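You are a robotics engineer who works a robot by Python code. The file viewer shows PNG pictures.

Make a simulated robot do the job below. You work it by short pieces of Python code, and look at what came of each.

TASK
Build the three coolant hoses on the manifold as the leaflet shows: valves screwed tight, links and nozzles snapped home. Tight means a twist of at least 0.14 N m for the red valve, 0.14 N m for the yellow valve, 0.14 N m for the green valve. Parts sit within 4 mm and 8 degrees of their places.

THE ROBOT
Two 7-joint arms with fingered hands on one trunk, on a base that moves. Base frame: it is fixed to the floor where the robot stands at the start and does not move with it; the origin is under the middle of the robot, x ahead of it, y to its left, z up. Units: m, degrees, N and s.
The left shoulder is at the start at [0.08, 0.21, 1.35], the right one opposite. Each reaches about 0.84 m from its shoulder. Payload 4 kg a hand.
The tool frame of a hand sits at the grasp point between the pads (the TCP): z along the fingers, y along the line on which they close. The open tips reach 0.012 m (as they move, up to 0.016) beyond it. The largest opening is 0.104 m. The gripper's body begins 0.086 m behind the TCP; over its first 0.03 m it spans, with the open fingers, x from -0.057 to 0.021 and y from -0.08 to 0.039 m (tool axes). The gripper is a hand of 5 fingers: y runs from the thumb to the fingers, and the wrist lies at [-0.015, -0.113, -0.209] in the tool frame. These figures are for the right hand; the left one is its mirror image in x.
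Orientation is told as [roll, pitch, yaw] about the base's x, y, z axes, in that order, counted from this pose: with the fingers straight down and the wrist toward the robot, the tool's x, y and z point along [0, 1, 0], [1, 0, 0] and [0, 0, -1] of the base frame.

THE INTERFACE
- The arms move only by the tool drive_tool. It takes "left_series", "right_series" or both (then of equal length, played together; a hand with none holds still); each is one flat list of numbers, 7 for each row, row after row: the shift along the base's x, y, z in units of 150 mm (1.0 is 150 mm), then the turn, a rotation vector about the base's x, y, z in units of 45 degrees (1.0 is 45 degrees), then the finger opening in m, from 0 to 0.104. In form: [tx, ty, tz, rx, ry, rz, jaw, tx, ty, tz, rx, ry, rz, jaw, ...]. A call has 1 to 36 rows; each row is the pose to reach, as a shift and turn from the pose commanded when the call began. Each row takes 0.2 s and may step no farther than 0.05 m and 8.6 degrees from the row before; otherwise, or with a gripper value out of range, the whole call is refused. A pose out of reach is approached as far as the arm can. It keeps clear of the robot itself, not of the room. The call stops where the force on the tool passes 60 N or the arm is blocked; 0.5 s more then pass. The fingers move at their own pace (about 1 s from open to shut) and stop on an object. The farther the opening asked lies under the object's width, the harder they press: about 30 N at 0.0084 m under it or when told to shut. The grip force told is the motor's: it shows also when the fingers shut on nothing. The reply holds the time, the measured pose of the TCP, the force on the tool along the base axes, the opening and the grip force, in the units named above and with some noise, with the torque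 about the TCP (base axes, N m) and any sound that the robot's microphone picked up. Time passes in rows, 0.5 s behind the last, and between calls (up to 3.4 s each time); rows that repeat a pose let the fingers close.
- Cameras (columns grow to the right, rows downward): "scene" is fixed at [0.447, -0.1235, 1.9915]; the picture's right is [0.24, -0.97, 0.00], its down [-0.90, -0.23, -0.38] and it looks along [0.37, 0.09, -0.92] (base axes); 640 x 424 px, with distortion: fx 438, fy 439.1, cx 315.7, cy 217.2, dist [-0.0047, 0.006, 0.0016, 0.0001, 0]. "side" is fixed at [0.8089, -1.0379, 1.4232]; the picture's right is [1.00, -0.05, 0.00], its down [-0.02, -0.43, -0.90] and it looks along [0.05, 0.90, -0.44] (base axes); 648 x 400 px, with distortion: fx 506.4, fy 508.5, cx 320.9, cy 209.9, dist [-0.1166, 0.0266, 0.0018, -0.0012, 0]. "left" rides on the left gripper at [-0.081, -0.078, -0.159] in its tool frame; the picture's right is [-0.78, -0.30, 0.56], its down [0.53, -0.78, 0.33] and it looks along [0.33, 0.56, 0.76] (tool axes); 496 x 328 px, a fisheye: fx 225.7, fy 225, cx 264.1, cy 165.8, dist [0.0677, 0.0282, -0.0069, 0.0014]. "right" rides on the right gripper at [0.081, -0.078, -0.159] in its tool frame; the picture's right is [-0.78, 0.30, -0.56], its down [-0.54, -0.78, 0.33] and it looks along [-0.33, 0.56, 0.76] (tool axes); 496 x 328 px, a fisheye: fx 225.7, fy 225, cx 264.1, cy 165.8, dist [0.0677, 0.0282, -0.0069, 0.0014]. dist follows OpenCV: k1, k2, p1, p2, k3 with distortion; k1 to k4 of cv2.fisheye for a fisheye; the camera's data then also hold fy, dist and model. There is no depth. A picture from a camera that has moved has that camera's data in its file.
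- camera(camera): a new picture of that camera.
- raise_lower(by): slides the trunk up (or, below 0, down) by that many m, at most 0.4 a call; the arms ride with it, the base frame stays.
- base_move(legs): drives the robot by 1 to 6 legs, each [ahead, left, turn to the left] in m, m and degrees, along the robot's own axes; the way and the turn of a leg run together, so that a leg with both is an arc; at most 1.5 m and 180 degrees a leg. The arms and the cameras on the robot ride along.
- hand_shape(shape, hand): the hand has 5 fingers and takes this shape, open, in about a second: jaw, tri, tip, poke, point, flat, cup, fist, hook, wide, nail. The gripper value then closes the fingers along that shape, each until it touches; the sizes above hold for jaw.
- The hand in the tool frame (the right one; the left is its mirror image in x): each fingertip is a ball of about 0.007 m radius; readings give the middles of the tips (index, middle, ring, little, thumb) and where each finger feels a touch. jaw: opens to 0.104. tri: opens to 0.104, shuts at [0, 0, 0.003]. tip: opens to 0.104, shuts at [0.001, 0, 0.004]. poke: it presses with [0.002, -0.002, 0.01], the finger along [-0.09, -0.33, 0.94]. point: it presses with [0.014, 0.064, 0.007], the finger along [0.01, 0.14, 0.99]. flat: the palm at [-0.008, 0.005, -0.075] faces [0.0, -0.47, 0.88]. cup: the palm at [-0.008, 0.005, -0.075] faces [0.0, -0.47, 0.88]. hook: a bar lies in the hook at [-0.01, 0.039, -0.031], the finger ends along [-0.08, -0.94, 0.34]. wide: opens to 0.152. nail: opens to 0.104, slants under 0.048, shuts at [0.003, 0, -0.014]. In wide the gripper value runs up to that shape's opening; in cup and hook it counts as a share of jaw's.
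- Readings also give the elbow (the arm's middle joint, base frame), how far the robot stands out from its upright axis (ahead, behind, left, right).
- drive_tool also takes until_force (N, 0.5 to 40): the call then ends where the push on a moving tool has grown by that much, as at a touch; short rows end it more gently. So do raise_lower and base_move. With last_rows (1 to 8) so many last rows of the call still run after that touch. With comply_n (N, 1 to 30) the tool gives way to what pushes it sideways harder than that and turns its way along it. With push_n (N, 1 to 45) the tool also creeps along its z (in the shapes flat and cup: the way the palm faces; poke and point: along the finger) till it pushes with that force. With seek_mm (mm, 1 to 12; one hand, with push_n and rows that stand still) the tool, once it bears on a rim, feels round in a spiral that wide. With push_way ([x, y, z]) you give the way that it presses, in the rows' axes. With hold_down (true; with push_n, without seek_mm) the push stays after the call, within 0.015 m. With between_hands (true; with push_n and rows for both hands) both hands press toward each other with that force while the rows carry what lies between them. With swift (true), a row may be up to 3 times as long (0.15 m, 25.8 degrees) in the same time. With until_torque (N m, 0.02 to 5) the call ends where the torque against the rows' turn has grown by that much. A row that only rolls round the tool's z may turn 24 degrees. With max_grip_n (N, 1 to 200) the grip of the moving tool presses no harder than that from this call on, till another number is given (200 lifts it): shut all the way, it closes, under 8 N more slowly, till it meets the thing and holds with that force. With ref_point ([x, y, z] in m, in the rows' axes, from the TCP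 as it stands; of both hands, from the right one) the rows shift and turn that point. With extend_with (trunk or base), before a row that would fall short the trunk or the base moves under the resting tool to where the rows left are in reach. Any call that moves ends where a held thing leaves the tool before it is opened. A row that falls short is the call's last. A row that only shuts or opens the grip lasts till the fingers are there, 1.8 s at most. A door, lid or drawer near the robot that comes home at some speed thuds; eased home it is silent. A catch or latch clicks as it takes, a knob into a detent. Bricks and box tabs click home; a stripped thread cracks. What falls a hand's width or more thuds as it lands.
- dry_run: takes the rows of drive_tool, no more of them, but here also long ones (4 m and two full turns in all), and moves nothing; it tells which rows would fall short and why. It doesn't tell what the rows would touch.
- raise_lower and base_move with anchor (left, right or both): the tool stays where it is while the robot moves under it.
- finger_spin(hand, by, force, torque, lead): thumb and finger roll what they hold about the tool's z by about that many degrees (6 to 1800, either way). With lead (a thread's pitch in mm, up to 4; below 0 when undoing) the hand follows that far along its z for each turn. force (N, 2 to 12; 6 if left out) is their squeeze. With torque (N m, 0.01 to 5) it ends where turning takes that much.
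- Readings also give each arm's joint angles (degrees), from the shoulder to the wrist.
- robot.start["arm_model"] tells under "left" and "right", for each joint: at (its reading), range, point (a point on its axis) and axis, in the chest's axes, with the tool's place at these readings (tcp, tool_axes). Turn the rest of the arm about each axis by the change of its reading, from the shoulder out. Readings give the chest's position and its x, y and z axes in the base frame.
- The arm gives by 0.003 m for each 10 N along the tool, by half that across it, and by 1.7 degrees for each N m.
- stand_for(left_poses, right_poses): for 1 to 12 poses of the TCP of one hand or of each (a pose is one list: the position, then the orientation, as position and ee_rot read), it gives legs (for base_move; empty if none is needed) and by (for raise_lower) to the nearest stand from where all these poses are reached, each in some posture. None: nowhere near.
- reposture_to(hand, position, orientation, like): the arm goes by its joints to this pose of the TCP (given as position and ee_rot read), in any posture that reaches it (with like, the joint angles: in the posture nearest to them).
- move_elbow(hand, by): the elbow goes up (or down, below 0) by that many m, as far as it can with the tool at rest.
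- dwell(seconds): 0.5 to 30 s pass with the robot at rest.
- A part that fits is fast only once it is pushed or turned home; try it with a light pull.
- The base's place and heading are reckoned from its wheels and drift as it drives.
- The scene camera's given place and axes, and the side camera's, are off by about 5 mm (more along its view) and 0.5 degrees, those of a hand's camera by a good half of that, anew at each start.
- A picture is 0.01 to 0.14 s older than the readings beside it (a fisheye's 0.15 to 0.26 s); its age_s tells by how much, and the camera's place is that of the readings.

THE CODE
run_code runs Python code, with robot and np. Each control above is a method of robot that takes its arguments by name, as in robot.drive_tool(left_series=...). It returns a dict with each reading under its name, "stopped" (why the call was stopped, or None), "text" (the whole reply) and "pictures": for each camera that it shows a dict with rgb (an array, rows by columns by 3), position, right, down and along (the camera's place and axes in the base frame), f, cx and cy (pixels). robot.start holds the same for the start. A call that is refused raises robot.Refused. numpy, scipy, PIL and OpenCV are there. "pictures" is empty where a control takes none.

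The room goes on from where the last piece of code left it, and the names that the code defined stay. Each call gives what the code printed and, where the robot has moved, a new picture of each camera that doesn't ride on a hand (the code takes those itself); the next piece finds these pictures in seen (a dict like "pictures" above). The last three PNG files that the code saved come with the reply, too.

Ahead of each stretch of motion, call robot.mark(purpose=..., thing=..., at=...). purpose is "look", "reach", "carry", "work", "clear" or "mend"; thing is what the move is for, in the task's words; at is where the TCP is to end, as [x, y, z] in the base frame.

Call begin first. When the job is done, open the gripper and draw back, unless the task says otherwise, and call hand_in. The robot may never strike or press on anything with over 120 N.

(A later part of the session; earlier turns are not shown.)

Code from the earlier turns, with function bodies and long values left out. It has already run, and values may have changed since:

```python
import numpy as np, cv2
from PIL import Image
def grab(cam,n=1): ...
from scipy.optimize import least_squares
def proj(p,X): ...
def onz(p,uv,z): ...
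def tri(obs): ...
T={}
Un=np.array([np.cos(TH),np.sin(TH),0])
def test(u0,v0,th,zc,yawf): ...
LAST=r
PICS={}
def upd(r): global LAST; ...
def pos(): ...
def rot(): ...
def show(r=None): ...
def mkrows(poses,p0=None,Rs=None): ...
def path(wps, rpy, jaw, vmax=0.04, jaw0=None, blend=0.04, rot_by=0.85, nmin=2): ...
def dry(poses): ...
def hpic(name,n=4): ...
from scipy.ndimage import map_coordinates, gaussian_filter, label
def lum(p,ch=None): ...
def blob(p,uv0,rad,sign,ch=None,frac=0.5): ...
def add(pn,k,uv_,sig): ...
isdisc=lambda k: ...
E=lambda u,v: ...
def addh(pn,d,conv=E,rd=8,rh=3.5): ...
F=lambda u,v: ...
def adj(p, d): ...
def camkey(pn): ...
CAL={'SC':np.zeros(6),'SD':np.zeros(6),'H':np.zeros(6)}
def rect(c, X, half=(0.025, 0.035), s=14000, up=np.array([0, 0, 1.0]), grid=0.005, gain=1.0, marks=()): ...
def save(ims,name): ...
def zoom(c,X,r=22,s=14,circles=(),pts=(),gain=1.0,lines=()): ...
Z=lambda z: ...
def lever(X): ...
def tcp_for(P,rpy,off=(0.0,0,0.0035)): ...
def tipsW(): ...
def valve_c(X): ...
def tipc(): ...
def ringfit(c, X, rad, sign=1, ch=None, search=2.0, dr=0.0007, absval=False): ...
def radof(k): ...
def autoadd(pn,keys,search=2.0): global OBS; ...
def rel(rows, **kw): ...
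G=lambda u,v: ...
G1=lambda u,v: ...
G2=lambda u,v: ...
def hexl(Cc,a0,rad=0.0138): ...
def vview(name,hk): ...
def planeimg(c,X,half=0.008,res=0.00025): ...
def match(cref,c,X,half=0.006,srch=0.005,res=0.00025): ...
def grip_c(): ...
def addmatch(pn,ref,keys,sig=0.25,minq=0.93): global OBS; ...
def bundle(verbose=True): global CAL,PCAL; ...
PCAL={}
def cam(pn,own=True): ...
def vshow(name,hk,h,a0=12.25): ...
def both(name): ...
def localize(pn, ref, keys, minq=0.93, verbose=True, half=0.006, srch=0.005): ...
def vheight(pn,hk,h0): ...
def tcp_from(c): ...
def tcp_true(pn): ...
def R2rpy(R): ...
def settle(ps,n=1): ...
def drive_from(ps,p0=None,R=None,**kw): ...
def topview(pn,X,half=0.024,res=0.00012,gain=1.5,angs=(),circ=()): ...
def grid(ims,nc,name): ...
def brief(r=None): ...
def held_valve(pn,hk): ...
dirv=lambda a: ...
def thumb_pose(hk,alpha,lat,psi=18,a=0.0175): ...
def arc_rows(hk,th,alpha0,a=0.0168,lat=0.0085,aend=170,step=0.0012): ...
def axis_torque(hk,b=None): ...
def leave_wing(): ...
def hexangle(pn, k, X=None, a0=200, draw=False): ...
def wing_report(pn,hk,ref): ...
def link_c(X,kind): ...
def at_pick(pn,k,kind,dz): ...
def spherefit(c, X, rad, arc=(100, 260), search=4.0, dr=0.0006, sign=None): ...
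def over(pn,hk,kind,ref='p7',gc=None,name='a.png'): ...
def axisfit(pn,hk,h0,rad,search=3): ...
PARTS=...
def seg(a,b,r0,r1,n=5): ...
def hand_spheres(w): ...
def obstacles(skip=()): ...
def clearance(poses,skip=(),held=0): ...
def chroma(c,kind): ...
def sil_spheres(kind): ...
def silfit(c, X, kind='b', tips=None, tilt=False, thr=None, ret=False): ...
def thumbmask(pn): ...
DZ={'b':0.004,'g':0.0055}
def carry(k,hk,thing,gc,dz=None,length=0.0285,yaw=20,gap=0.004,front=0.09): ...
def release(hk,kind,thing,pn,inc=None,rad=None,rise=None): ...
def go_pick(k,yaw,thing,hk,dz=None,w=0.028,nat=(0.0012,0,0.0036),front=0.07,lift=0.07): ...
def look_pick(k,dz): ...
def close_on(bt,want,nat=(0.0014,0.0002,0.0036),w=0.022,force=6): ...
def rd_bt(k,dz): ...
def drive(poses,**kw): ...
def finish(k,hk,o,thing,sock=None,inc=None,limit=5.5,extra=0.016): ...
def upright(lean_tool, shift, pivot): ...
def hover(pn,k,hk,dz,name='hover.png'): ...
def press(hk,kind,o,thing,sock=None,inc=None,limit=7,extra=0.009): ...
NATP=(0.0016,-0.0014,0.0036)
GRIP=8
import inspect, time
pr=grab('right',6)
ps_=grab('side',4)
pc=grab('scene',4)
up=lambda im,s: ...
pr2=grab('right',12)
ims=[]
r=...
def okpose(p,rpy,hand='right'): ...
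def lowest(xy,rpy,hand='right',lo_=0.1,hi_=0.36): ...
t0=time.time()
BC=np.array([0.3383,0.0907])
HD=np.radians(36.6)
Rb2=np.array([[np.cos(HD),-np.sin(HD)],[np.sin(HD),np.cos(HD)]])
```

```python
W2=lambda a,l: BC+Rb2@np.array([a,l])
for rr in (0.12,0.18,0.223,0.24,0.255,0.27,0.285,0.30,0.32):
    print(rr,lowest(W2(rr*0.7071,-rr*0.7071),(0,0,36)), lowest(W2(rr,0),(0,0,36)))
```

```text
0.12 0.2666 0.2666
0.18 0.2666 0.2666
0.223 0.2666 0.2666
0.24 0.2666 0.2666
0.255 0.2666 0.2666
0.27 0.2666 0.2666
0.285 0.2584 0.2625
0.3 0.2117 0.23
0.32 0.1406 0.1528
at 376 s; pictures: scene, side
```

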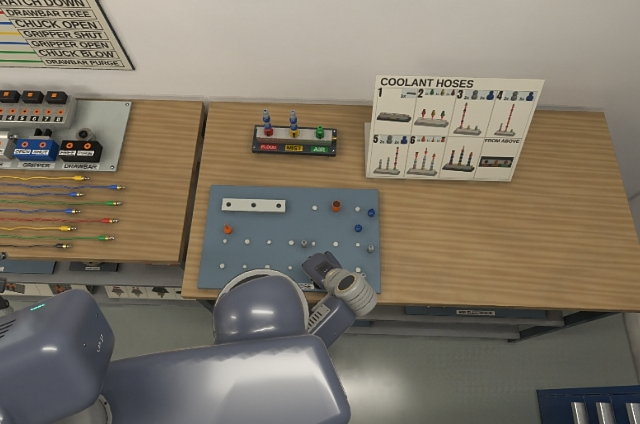

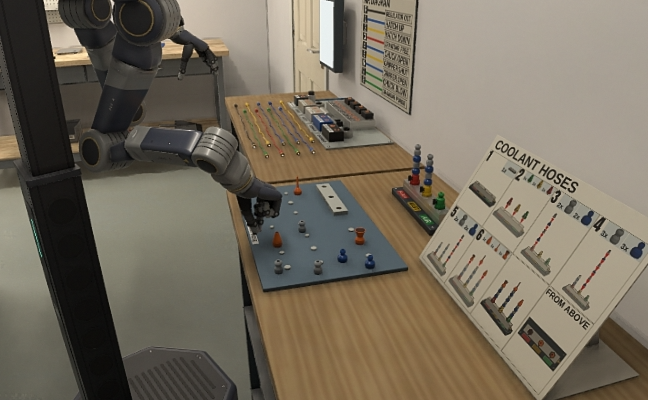

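```python
PICS['drop0']=(pr2,dict(pos=pos(),rot=np.array(LAST['right_ee_rot']),tips=np.array(LAST['right_fingertips']),w=LAST['right_grip_width']))
BASE0=list(LAST['robot x, y, heading']) if 'robot x, y, heading' in LAST else None
print([k for k in LAST.keys()],BASE0)
back=-0.2*Un[:2]; leg=[float(x) for x in back@Rb2]+[0.0]; print(leg)
robot.mark(purpose="mend",thing="dropped blue link",at=[float(x) for x in pos()+np.r_[back,0]])
r=upd(robot.base_move(legs=[leg],until_force=10)); print(r['text'])
pr3=hpic('drop1',8)
save([np.clip(cv2.resize(p['rgbf'][190:240,80:130],None,fx=12,fy=12,interpolation=cv2.INTER_CUBIC)*2,0,255).astype(np.uint8) for p in (pr2,pr3)],'a.png')
Image.fromarray(up(pr3['rgb'],3)).save('b.png')
```

```text
['stopped', 'text', 'time', 'left_position', 'left_ee_rot', 'left_force', 'left_mean force', 'left_moment', 'left_grip_width', 'left_grasp_force', 'left_shape', 'left_fingertips', 'left_joint angles', 'left_elbow', 'right_position', 'right_ee_rot', 'right_force', 'right_mean force', 'right_moment', 'right_grip_width', 'right_grasp_force', 'right_shape', 'right_fingertips', 'right_joint angles', 'right_elbow', 'trunk travel left (down, up)', 'robot x, y, heading', 'stands out', 'chest position', 'chest axes', 'pictures'] [0.3383, 0.0907, 36.6]
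[-0.18220876312411194, 0.08246191024213098, 0.0]
time: 380.3
left_position: [0.3045, 0.4904, 1.1294]
left_ee_rot: [-0.1, 0.2, 36.9]
left_force: [-0.7, 0.4, -0.4]
left_moment: [-0.02, 0.0, 0.0]
left_grip_width: 0.1036
left_grasp_force: 0.0
left_shape: jaw
left_fingertips: [[-0.0064, 0.0571, 0.0028], [0.0109, 0.0586, 0.0039], [0.0276, 0.0602, -0.0006], [0.043, 0.0573, -0.0187], [-0.0005, -0.0596, 0.0023]]
left_joint angles: [30.3, 22.5, -14.8, 130.8, 16.0, -115.2, -3.0]
left_elbow: [0.109, 0.3497, 1.0652]
right_position: [0.518, -0.1032, 0.9099]
right_ee_rot: [0.0, 0.5, 51.4]
right_force: [0.4, -0.2, 0.0]
right_moment: [0.01, -0.01, -0.01]
right_grip_width: 0.0003
right_grasp_force: 8.1
right_shape: tip
right_fingertips: [[0.0016, 0.0041, 0.004], [-0.0073, -0.0017, -0.0587], [-0.0252, -0.0032, -0.0644], [-0.0367, -0.0048, -0.0693], [-0.0007, -0.0054, 0.003]]
right_joint angles: [43.3, -22.2, 27.1, 114.3, 46.2, -88.9, -81.3]
right_elbow: [0.202, -0.0506, 1.0777]
trunk travel left (down, up): [-0.725, 0.115]
robot x, y, heading: [0.139, 0.0458, 37.0]
stands out: [0.475, 0.27, 0.322, 0.439]
chest position: [0.139, 0.048, 1.3493]
chest axes: [[0.8001, 0.5998, -0.0012], [-0.5998, 0.8001, -0.0003], [0.0008, 0.0009, 1.0]]
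at 380 s; pictures: scene, side, a.png, b.png
```

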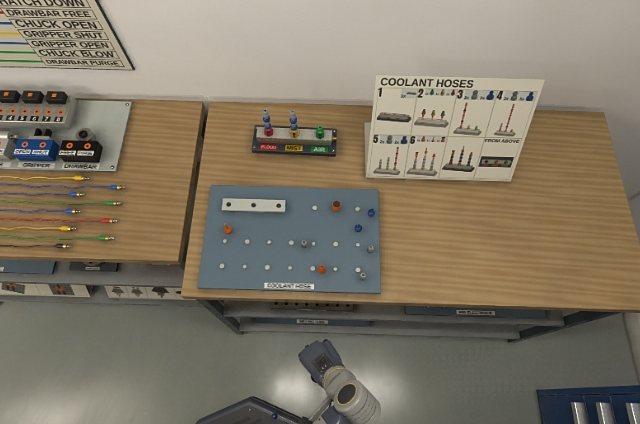

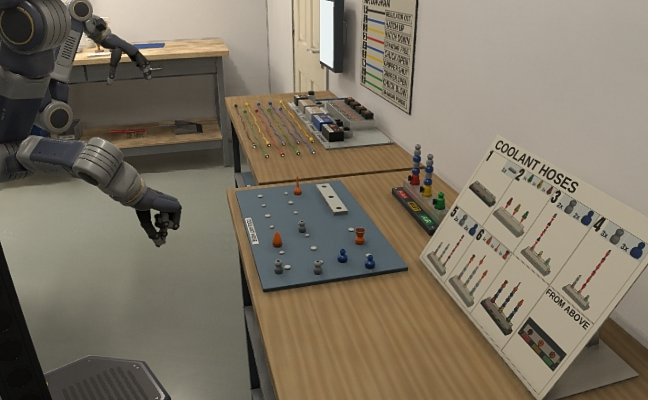

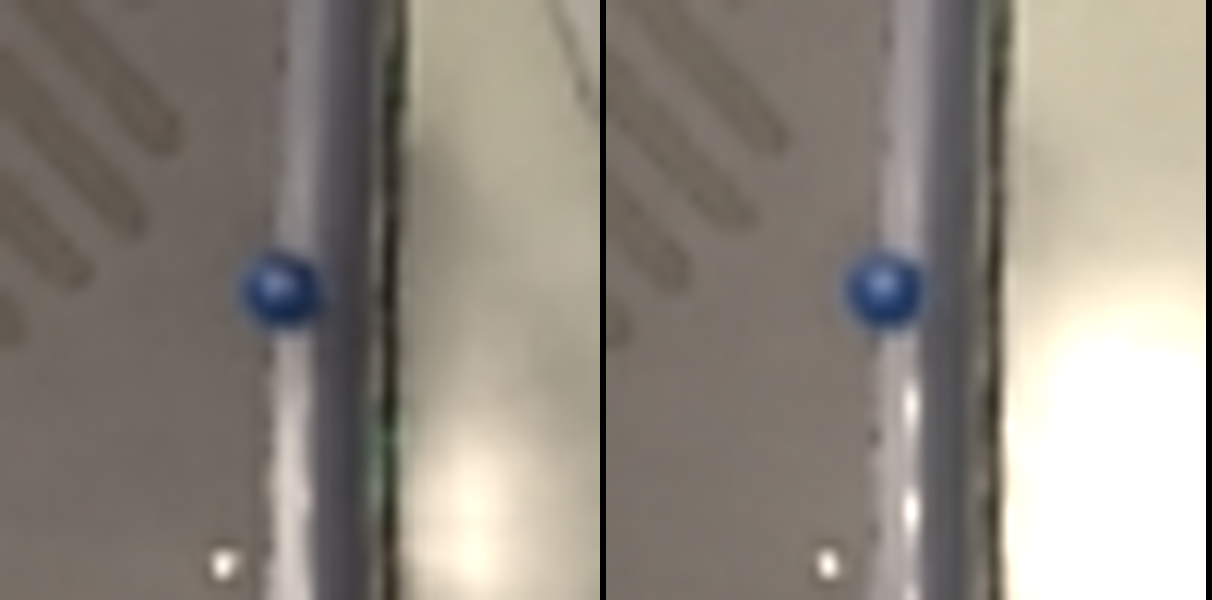

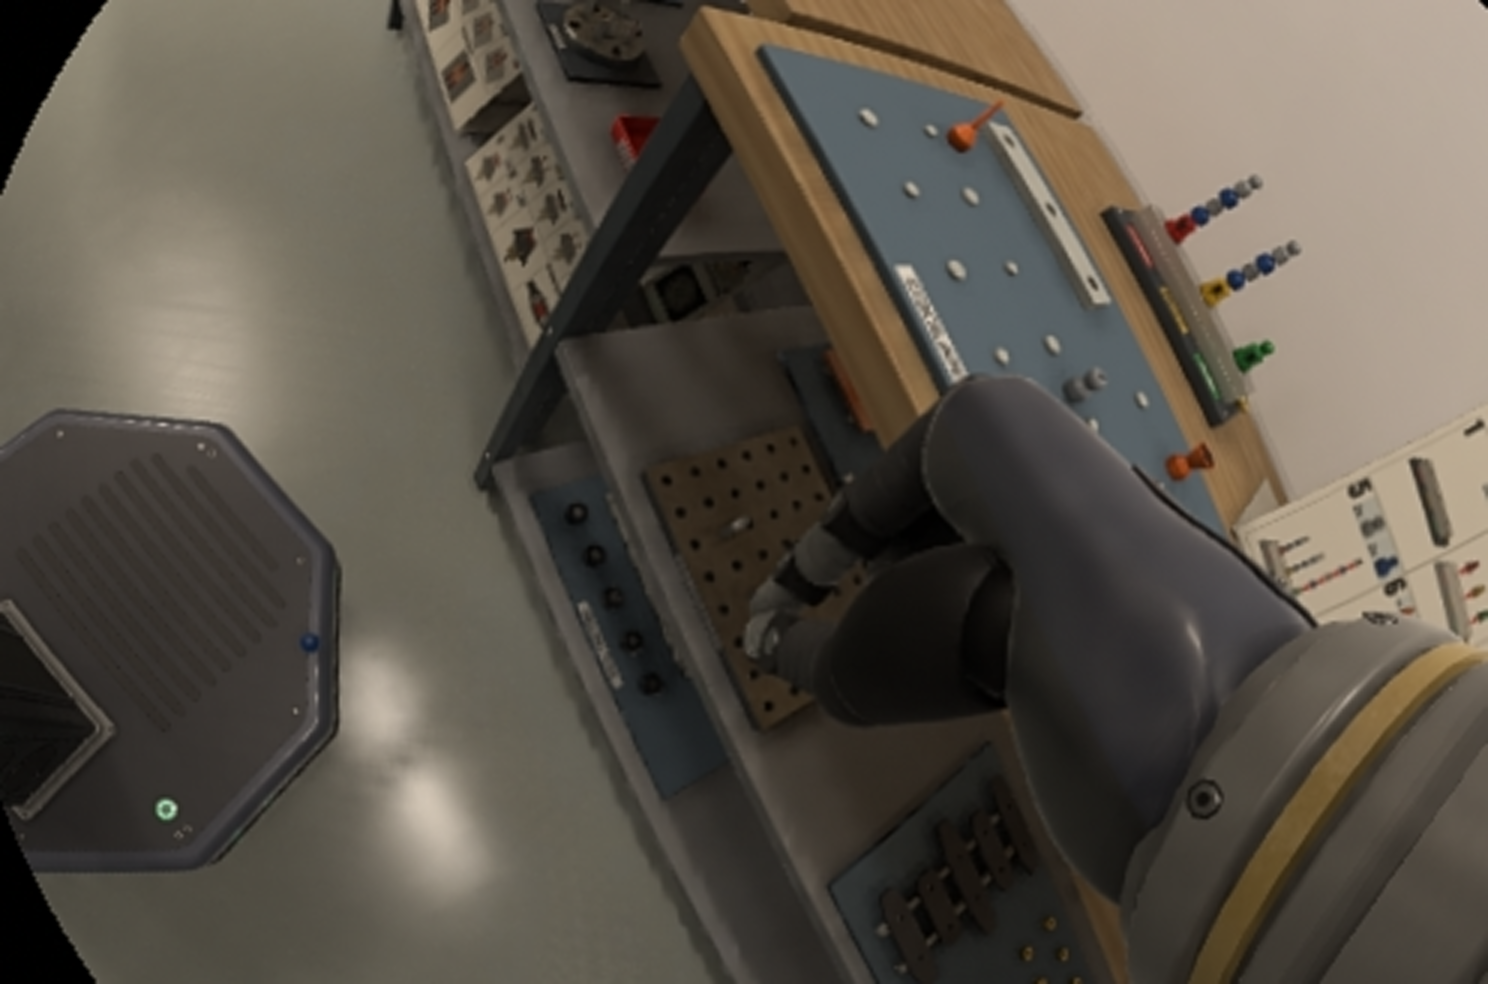

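```python
print(CAL.keys())
pc=grab('scene',8)
def bluec(c,q,r=8):
    M=chroma(c,'b'); x0,y0=int(q[0]-r),int(q[1]-r); sub=M[y0:y0+2*r+1,x0:x0+2*r+1]; w=np.clip(sub-0.5*(sub.max()+np.median(sub)),0,None)
    yy,xx=np.mgrid[:sub.shape[0],:sub.shape[1]]; return np.array([x0+(xx*w).sum()/w.sum(),y0+(yy*w).sum()/w.sum()])
u1=bluec(pr3,(103,214)); u2=bluec(pc,(274,415),6); print(u1,u2)
ch=cam('drop1'); cs=adj(pc,CAL[[k for k in CAL if k not in('H',)][0]])
for k in CAL: print(k,CAL[k])
print(tri([(ch,u1),(pc,u2)]))
for z in (0.24,0.25,0.26): print(z,onz(ch,u1,z),onz(pc,u2,z))
save([np.clip(cv2.resize(pc['rgbf'][384:424,244:304],None,fx=16,fy=16,interpolation=cv2.INTER_CUBIC)*1.8,0,255).astype(np.uint8)],'a.png')
```

```text
dict_keys(['SC', 'SD', 'H'])
[103.1318 214.4506] [274.8101 415.4743]
SC [ 0.0039  0.0001 -0.0015  0.004  -0.0005 -0.0045]
SD [ 0.0033 -0.0033  0.0071 -0.0012 -0.0087 -0.0067]
H [ 0.0014  0.0009 -0.0022  0.0004 -0.0018 -0.0027]
(array([0.3555, 0.0079, 0.232 ]), [array([-0.36,  0.07]), array([ 0.07, -0.36])])
0.24 [[0.3571 0.0068 0.24  ]] [[0.3547 0.0072 0.24  ]]
0.25 [[0.3577 0.0053 0.25  ]] [[0.3552 0.0064 0.25  ]]
0.26 [[0.3583 0.0039 0.26  ]] [[0.3557 0.0057 0.26  ]]
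at 380 s; pictures: a.png
```

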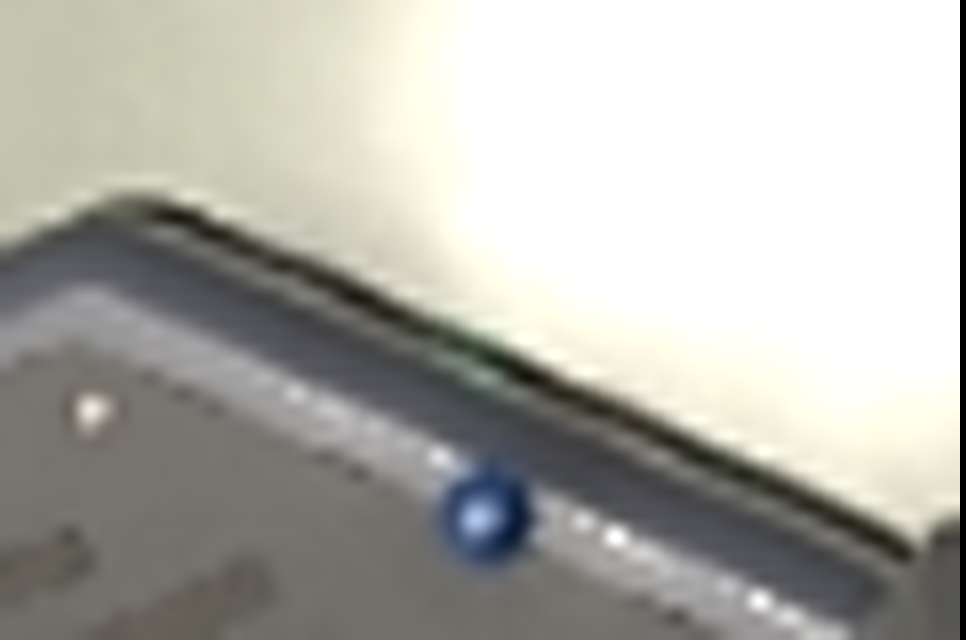

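```python
robot.mark(purpose="mend",thing="dropped blue link",at=[float(x) for x in pos()+Z(-0.4)])
r=upd(robot.raise_lower(by=-0.4)); brief(); print(r['right_elbow'],r['left_position'],r['left_force'],r['chest position'],r['stopped'])
p4=hpic('drop2',8); c4=cam('drop2')
q=proj(c4,[0.3565,0.006,0.25])[0]; print(q)
Image.fromarray(up(p4['rgb'],3)).save('b.png')
if q[0]>10:
    u4=bluec(c4,q,12); print(u4,tri([(ch,u1),(c4,u4)]),tri([(pc,u2),(c4,u4)]))
    save([zoom(c4,np.array([0.3565,0.006,0.25]),r=20,s=16,gain=2.0)],'a.png')
```

```text
385.9 [0.517, -0.1037, 0.511] [0.0, 0.5, 51.4] F [-0.4, -0.1, 0.3] None M [0.04, -0.02, 0.0] w 0.0003 g 7.9 
   tips [[0.0016, 0.0041, 0.004], [-0.0073, -0.0017, -0.0587], [-0.0007, -0.0054, 0.003]] 
   touch None None []
[0.2019, -0.0484, 0.68] [0.3044, 0.4912, 0.7295] [-0.7, 0.3, -0.3] [0.1408, 0.0465, 0.9491] None
[ 85.2262 181.7494]
[ 87.0097 181.9299] (array([0.3583, 0.0062, 0.2463]), [array([ 0.23, -0.12]), array([-0.46,  0.21])]) (array([0.3566, 0.0077, 0.2404]), [array([ 0.01, -0.59]), array([-1.06,  0.36])])
at 386 s; pictures: scene, side, b.png, a.png
```

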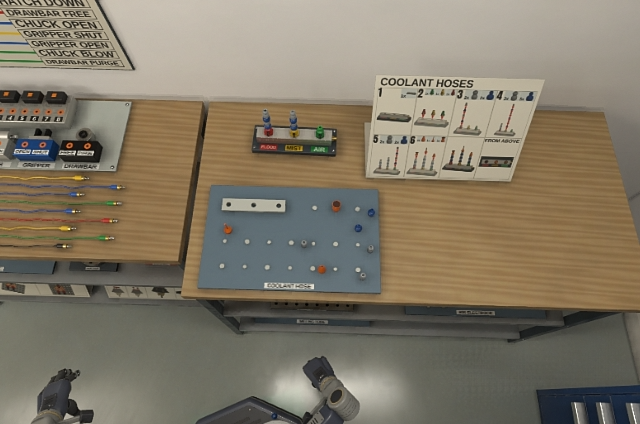

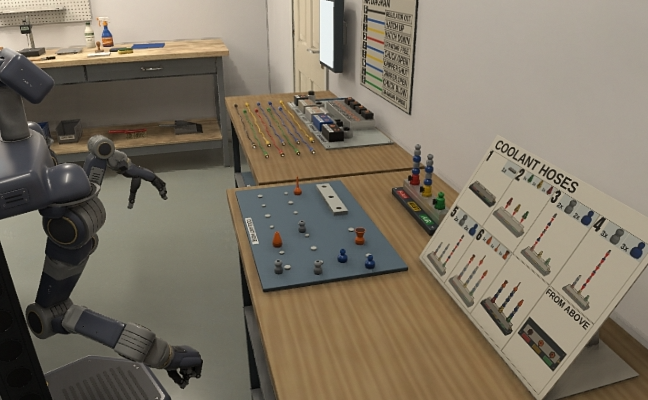

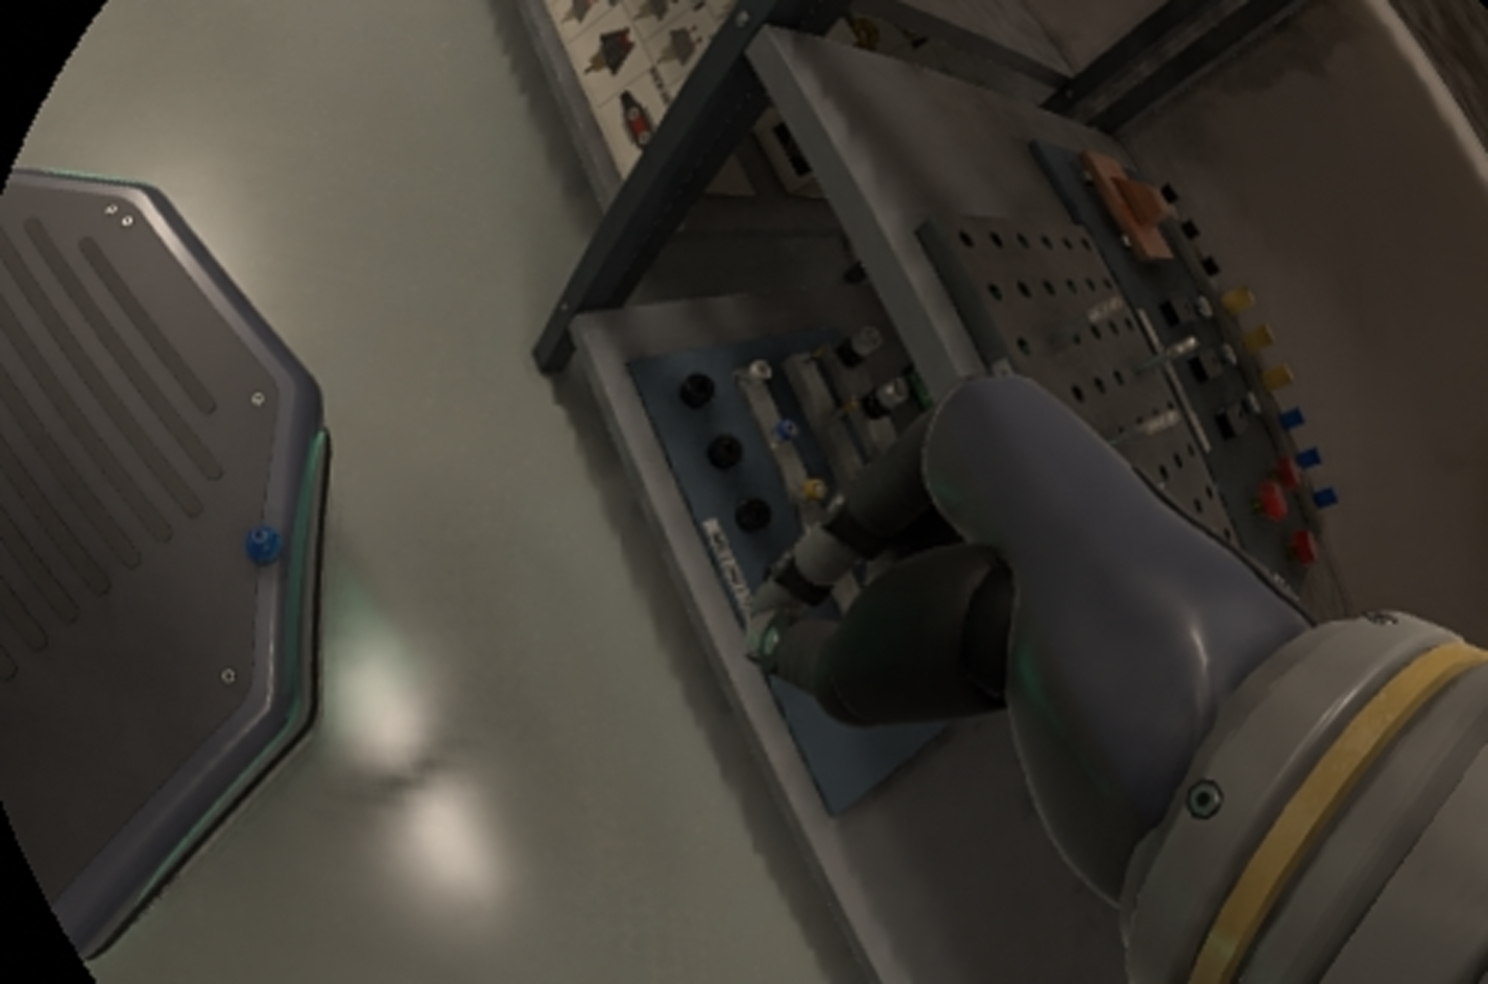

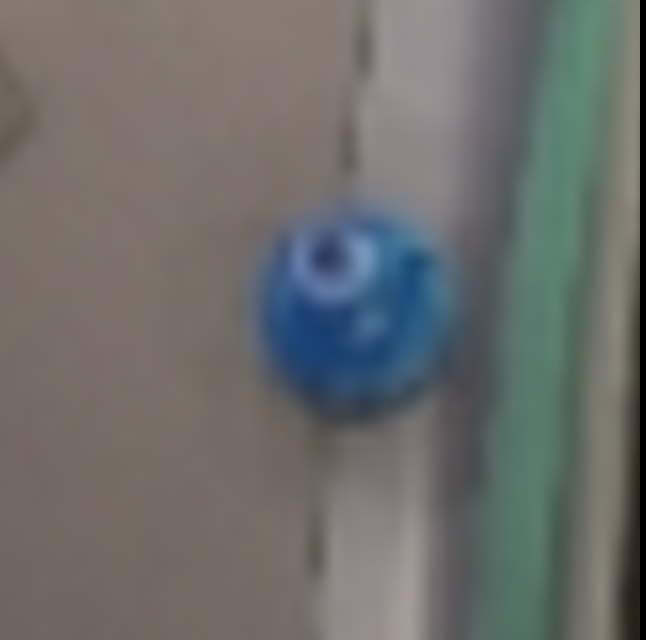

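```python
T['b_drop']=np.array([0.3582,0.0062,0.2675])
BC=np.array(LAST['robot x, y, heading'][:2]); HD=np.radians(LAST['robot x, y, heading'][2]); Rb2=np.array([[np.cos(HD),-np.sin(HD)],[np.sin(HD),np.cos(HD)]])
print('mast corner',(onz(ch,[112/3,730/3],0.24)[0][:2]-BC)@Rb2, NATP, DZ, GRIP)
for yaw in (40,51,65,80):
    g=tcp_for(T['b_drop']+Z(-0.004),[0,0,yaw],NATP)
    ps=path([g+Z(0.09),g+Z(0.02),g+Z(0.002),g,g+Z(-0.003),g+Z(-0.006)],[0,0,yaw],0.028,vmax=0.04)
    print(yaw,np.round(g,4),len(ps),dry(ps))
```

```text
mast corner [-0.0634 -0.0815] (0.0016, -0.0014, 0.0036) {'b': 0.004, 'g': 0.0055} 8
40 [0.3603 0.0059 0.2671] 12 right hand would fall short: row 12 (row 12: the arm would meet the robot's body; short by 0.006 m and 0.0 degrees; no clear posture reaches the last pose from here; it does with the base 0.0 m ahead and 0.1 to the left; with extend_with the robot looks for a place from which the rows are in reach)
right fingertips at the last pose, as now bent (base frame): [[0.362, 0.011, 0.256], [0.364, -0.001, 0.319], [0.373, -0.015, 0.325], [0.38, -0.025, 0.33], [0.357, 0.003, 0.257]]
51 [0.3603 0.0063 0.2671] 12 right hand would fall short: row 12 (row 12: the arm would meet the robot's body; short by 0.006 m and 0.0 degrees; no clear posture reaches the last pose from here; it does with the base 0.0 m ahead and 0.1 to the left; with extend_with the robot looks for a place from which the rows are in reach)
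right fingertips at the last pose, as now bent (base frame): [[0.361, 0.011, 0.256], [0.365, 0.0, 0.319], [0.377, -0.012, 0.325], [0.386, -0.02, 0.33], [0.358, 0.002, 0.257]]
65 [0.3602 0.0068 0.2671] 12 right hand would fall short: row 12 (row 12: the arm would meet the robot's body; short by 0.006 m and 0.0 degrees; no clear posture reaches the last pose from here; it does with the base 0.0 m ahead and 0.1 to the left; with extend_with the robot looks for a place from which the rows are in reach)
right fingertips at the last pose, as now bent (base frame): [[0.36, 0.012, 0.256], [0.367, 0.002, 0.319], [0.381, -0.007, 0.325], [0.392, -0.013, 0.33], [0.359, 0.002, 0.257]]
80 [0.36   0.0073 0.2671] 12 right hand would fall short: row 12 (row 12: the arm would meet the robot's body; short by 0.006 m and 0.0 degrees; no clear posture reaches the last pose from here; it does with the base 0.0 m ahead and 0.1 to the left; with extend_with the robot looks for a place from which the rows are in reach)
right fingertips at the last pose, as now bent (base frame): [[0.359, 0.012, 0.256], [0.367, 0.004, 0.319], [0.384, 0.0, 0.325], [0.396, -0.004, 0.33], [0.36, 0.003, 0.257]]
at 386 s; pictures: scene, side
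```

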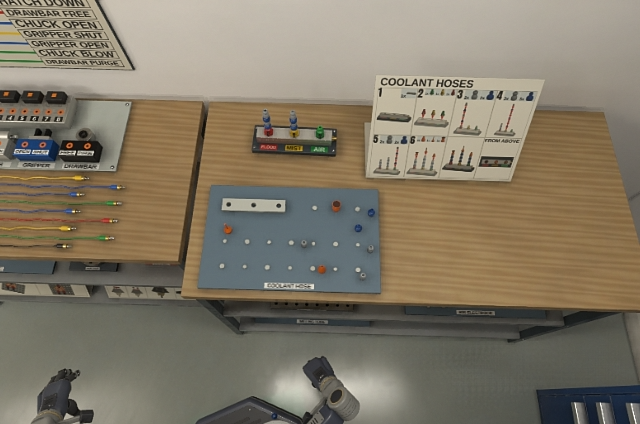

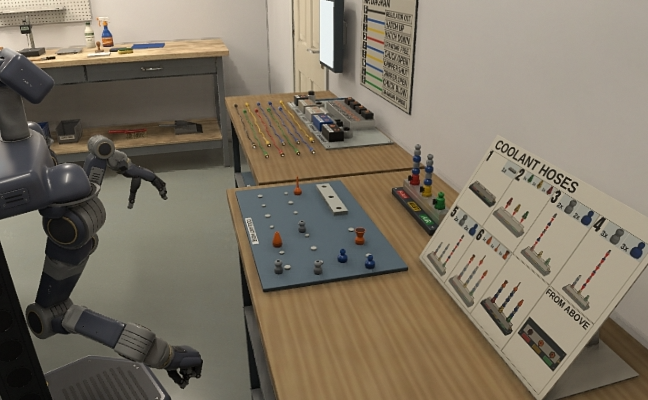

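```python
yaw=51.4
g=tcp_for(T['b_drop']+Z(-0.004),[0,0,yaw],NATP)
ps=path([g+Z(0.10),g+Z(0.02)],[0,0,yaw],0.028,vmax=0.042,blend=0.06)
print(len(ps),dry(ps))
robot.mark(purpose="mend",thing="dropped blue link",at=[float(x) for x in g])
r=drive(settle(ps)); brief(); print(r['right_elbow'],r['chest position'],r['right_joint angles'],np.round((pos()-g)*1000,1))
p5=hpic('drop3',10); c5=cam('drop3')
X=T['b_drop']
save([zoom(c5,X+Z(-0.01),r=36,s=10,circles=link_c(X,'b')[:3]+tipc(),gain=2.2)],'a.png')
Image.fromarray(up(p5['rgb'],3)).save('b.png')
```

```text
10 every row is in reach
right fingertips at the last pose, as now bent (base frame): [[0.361, 0.011, 0.282], [0.365, 0.0, 0.345], [0.377, -0.012, 0.351], [0.386, -0.02, 0.356], [0.358, 0.002, 0.283]]
388.8 [0.3592, 0.0064, 0.2858] [0.1, -0.2, 51.3] F [-0.6, 0.5, -1.0] None M [0.01, -0.03, 0.0] w 0.0289 g 0.1 
   tips [[-0.0002, 0.0208, 0.0036], [-0.0082, -0.0039, -0.0471], [-0.0003, -0.0223, 0.0035]] 
   touch None None []
[0.1569, 0.0331, 0.7275] [0.1391, 0.0479, 0.9482] [68.1, -38.8, 6.4, 74.0, 57.7, -51.2, -131.5] [-1.1  0.1 18.7]
at 389 s; pictures: scene, side, a.png, b.png
```

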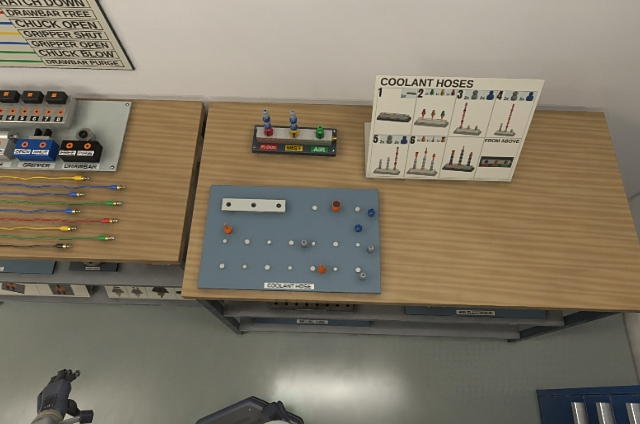

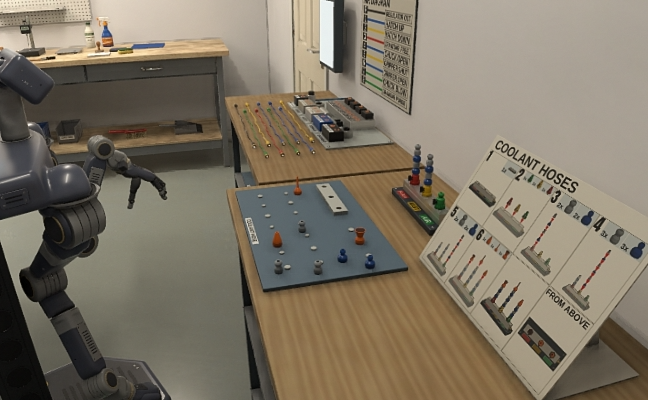

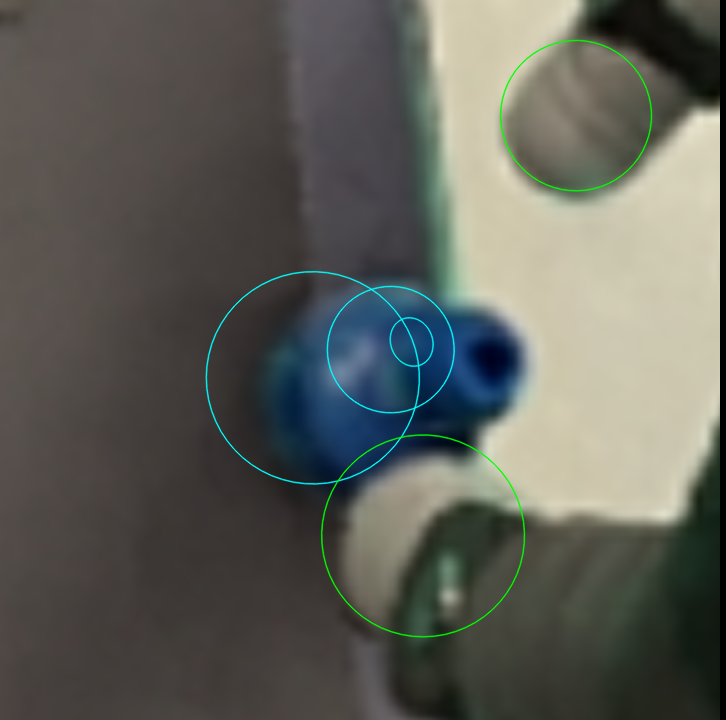

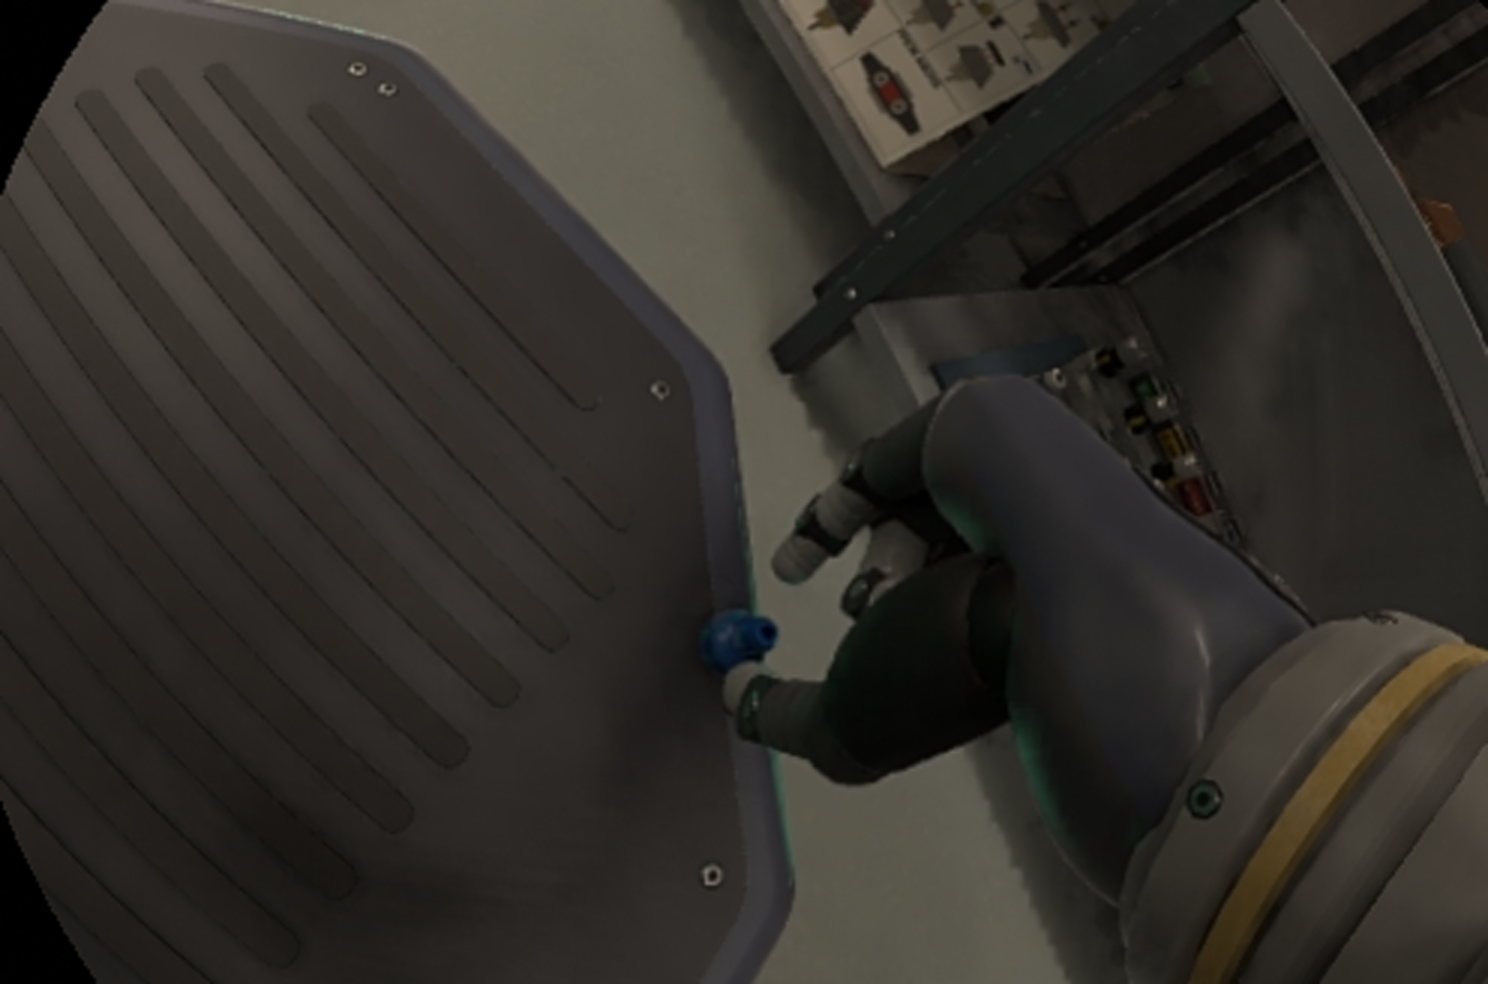

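```python
X=T['b_drop']
q5=proj(c5,X+Z(-0.01))[0]-36; top5=q5+np.array([490,361])/10
q4=proj(c4,np.array([0.3565,0.006,0.25]))[0]-20; top4=q4+np.array([330,258])/16
def dark(c,q,r=3):
    L=c['rgbf'].sum(2); s=8; g=np.arange(-r*s,r*s+1)/s; UU,VV=np.meshgrid(g+q[0],g+q[1]); M=gaussian_filter(map_coordinates(L,[VV,UU],order=3),4)
    return M,UU,VV
Xt,e=tri([(c4,top4),(c5,top5)]); print('top',Xt,e)
def bright(c,q,r=3.5):
    q=np.array(q,float)
    for i in range(4):
        M,UU,VV=dark(c,q,4); w=np.clip(M-np.median(M)-0.15*(M.max()-np.median(M)),0,None)*(np.hypot(UU-q[0],VV-q[1])<r); q=np.array([(UU*w).sum(),(VV*w).sum()])/w.sum()
    return q
S={'s1':[(301,561),(258,398),(660,389)],'s2':[(297,711),(228,676),(711,875)],'s3':[(213,454),(127,220),(388,88)]}
for k,v in S.items():
    us=[bright(c,(np.array(u)-1)/3) for c,u in zip((ch,c4,c5),v)]
    print(k,tri([(c4,us[1]),(c5,us[2])]),tri(list(zip((ch,c4,c5),us))))
for dz in (-0.003,0,0.003):
    X0=onz(c5,top5,Xt[2]+dz)[0]; Xs,ex,s=silfit(c5,X0,'b',thumbmask('drop3'),thr=0.09); print(dz,X0,Xs,ex,s)
save([zoom(c5,Xt+Z(-0.01),r=24,s=14,circles=link_c(Xt,'b')[:3],gain=2.4),zoom(c4,Xt+Z(-0.01),r=14,s=24,circles=link_c(Xt,'b')[:3],gain=2.2)],'a.png')
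```

```text
top [0.3606 0.0035 0.2768] [array([-0.17,  0.76]), array([ 0.19, -1.37])]
s1 (array([0.358 , 0.0994, 0.2471]), [array([0.03, 0.56]), array([-0.01, -0.94])]) (array([0.3568, 0.0995, 0.2483]), [array([0.62, 0.32]), array([-0.72,  0.25]), array([-0.62, -1.53])])
s2 (array([ 0.3344, -0.0656,  0.2514]), [array([-0.31,  0.6 ]), array([ 0.32, -1.13])]) (array([ 0.3336, -0.0647,  0.2531]), [array([0.42, 0.36]), array([-1.08,  0.04]), array([ 0.13, -1.46])])
s3 (array([0.2615, 0.2376, 0.2452]), [array([0.14, 0.22]), array([-0.18, -0.4 ])]) (array([0.2571, 0.2436, 0.2411]), [array([2.17, 0.57]), array([-1.12, -0.77]), array([-3.99, -1.41])])
-0.003 [0.362  0.0025 0.2738] [0.3611 0.0027 0.2738] [-0.0004] 3.62620379176334
0 [0.36   0.0023 0.2768] [0.3594 0.0025 0.2768] [-0.0005] 3.8743358099482377
0.003 [0.3581 0.0021 0.2798] [0.3576 0.0023 0.2798] [-0.0007] 4.257733098682307
at 389 s; pictures: a.png
```

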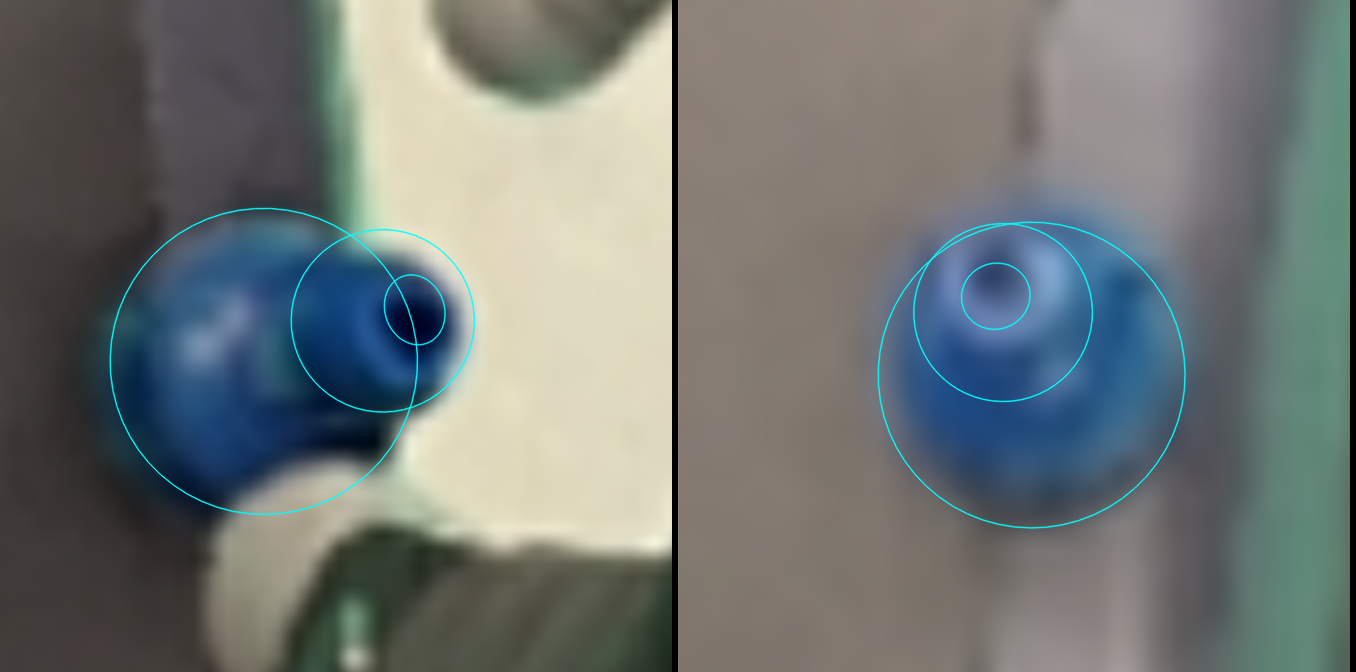

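```python
S['s4']=[(202,447),(111,209),(357,69)]
US={k:[bright(c,(np.array(u)-1)/3,r=2.6 if i<2 else 3.5) for i,(c,u) in enumerate(zip((ch,c4,c5),v))] for k,v in S.items()}
pns=['drop1','drop2','drop3']
def res(x,ret=False):
    cs=[adj(PICS[p][0],CAL['H']+x[6*i:6*i+6]) for i,p in enumerate(pns)]
    H=x[18]; L=np.r_[x[19:21],H+0.0285+x[21]]; out=[]
    for j,k in enumerate(US):
        P=np.r_[x[22+2*j:24+2*j],H]
        for i in range(3): out+=list((proj(cs[i],P)[0]-US[k][i])/(0.25 if k in('s1','s2') else 0.4))
    out+=list((proj(cs[0],L+Z(-0.0205))[0]-u1)/0.25)+list((proj(cs[1],L)[0]-top4)/0.25)+list((proj(cs[1],L+Z(-0.0205))[0]-u4)/0.25)+list((proj(cs[2],L)[0]-top5)/0.25)
    sg=np.array([.001]*3+[np.radians(0.3)]*3)
    if ret: return cs,L
    return np.r_[out,(x[:18].reshape(3,6)/sg).ravel(),x[21]/0.001]
x0=np.r_[np.zeros(18),0.249,0.36,0.003,0,0.357,0.0995,0.334,-0.065,0.26,0.24,0.25,0.245]
rr=least_squares(res,x0,x_scale=1e-3,loss='soft_l1'); cs_,L=res(rr.x,True)
print('H',rr.x[18],'top',L,'dz',rr.x[21],'rms',np.sqrt(np.mean(rr.fun**2)))
for i in range(3): print(np.round(rr.x[6*i:6*i+3]*1000,1),np.round(np.degrees(rr.x[6*i+3:6*i+6]),2))
PCAL['drop3']=rr.x[12:18]; b,Rb=tcp_true('drop3'); bt=(L+Z(-0.004)-b)@Rb; print('ball in tool',bt,'true tcp',b,pos())
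Cv=np.linalg.inv(rr.jac.T@rr.jac)
def btf(x):
    cs,L=res(x,True); b,Rb=tcp_from(adj(PICS['drop3'][0],x[12:18])); return (L+Z(-0.004)-b)@Rb
J=np.array([(btf(rr.x+1e-6*np.eye(len(x0))[i])-btf(rr.x))/1e-6 for i in range(len(x0))]).T; print('sigma mm',np.sqrt(np.diag(J@Cv@J.T))*1000)
c5=cam('drop3'); save([zoom(c5,L+Z(-0.01),r=24,s=14,circles=link_c(L,'b')[:3],gain=2.4),zoom(cs_[1],L+Z(-0.01),r=14,s=24,circles=link_c(L,'b')[:3],gain=2.2)],'a.png')
```

```text
H 0.25083001418070455 top [0.3599 0.0031 0.2782] dz -0.001123344867495678 rms 0.5233940559711102
[0.1 0.1 0. ] [-0.02  0.12 -0.15]
[-0.2  0.2 -0.1] [-0.01 -0.07 -0.09]
[ 0.  -0.3  0.1] [0.21 0.13 0.15]
ball in tool [-0.0019 -0.0025  0.0115] true tcp [0.36   0.0062 0.2858] [0.3592 0.0064 0.2858]
sigma mm [0.5473 0.5345 1.1521]
at 389 s; pictures: a.png
```

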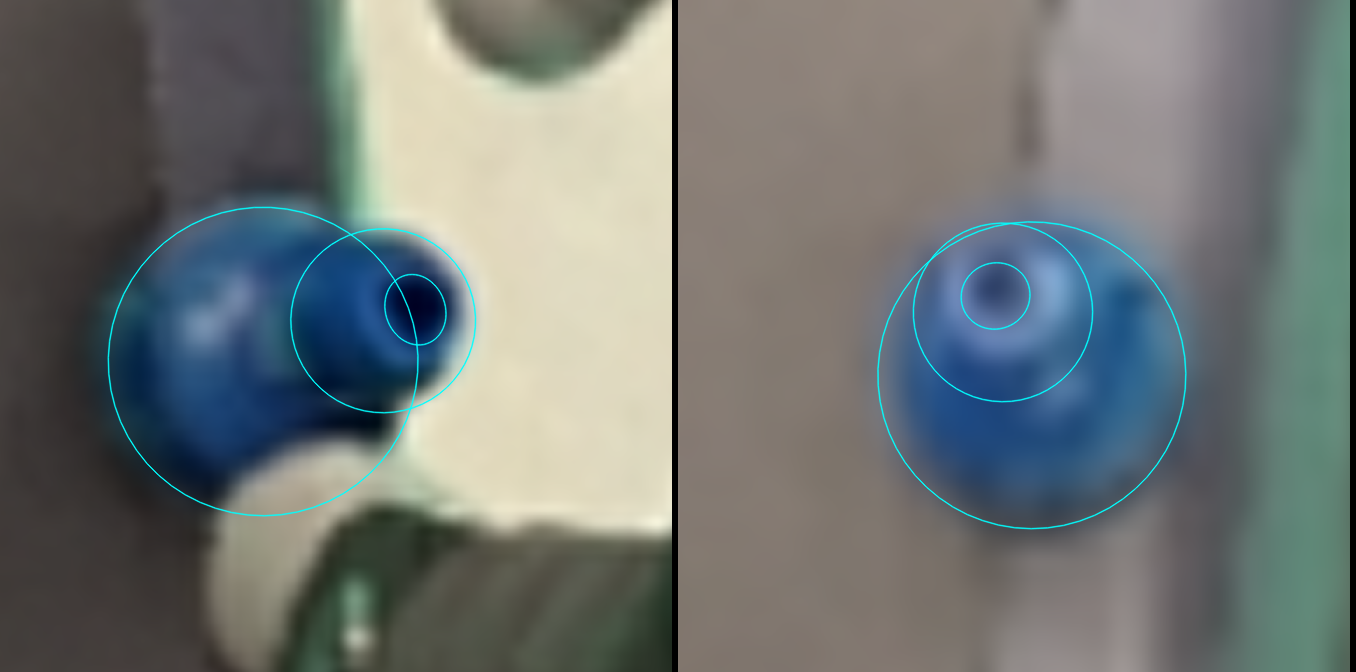

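```python
T['b_drop']=L.copy(); PARTS['b_drop']='b'
nat=np.array([0.0016,-0.0012,0.0033])
d=rot()@(bt-nat); print(d)
r=rel([(d*[1,1,0.5],0.024),(d,0.024),(d,0.024)]); brief()
p6=hpic('drop4',10); c6=cam('drop4')
Xs=[np.r_[rr.x[22+2*j:24+2*j],rr.x[18]] for j in range(4)]
U=[bright(c6,proj(c6,P)[0]) for P in Xs]
sg=np.array([.001]*3+[np.radians(0.1)]*3); x3=rr.x[12:18]
f=lambda x:np.r_[((proj(adj(p6,CAL['H']+x),Xs)-U)/0.25).ravel(),(x-x3)/sg]
r2=least_squares(f,x3,x_scale=1e-3); PCAL['drop4']=r2.x; c6=cam('drop4'); print(np.round(r2.x[:3]*1000,1),np.round(np.degrees(r2.x[3:]),2),np.round(r2.fun[:8]*.25,2))
b,Rb=tcp_true('drop4'); bt=(L+Z(-0.004)-b)@Rb; print('ball in tool',bt,'true tcp',b,pos())
print(silfit(c6,L,'b',thumbmask('drop4'),thr=0.09))
save([zoom(c6,L+Z(-0.01),r=36,s=10,circles=link_c(L,'b')[:3]+tipc(),gain=2.4)],'a.png')
```

```text
[ 0.002  -0.0032 -0.0083]
390.0 [0.3613, 0.0043, 0.2791] [0.1, -0.2, 51.3] F [1.1, -0.1, -0.3] None M [0.01, 0.01, -0.01] w 0.0218 g 0.0 
   tips [[-0.0003, 0.0192, 0.0035], [-0.0089, -0.0035, -0.0467], [0.0001, -0.0198, 0.0035]] 
   touch None None []
[-0.4  1.3  0.1] [0.12 0.11 0.04] [-0.22 -0.05  0.16  0.07 -0.15 -0.09  0.17  0.21]
ball in tool [ 0.0018 -0.0008  0.0044] true tcp [0.3618 0.0026 0.2786] [0.3613 0.0043 0.2791]
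(array([0.3593, 0.0039, 0.2782]), array([-0.0007]), np.float64(4.652293494608973))
at 390 s; pictures: scene, side, a.png
```

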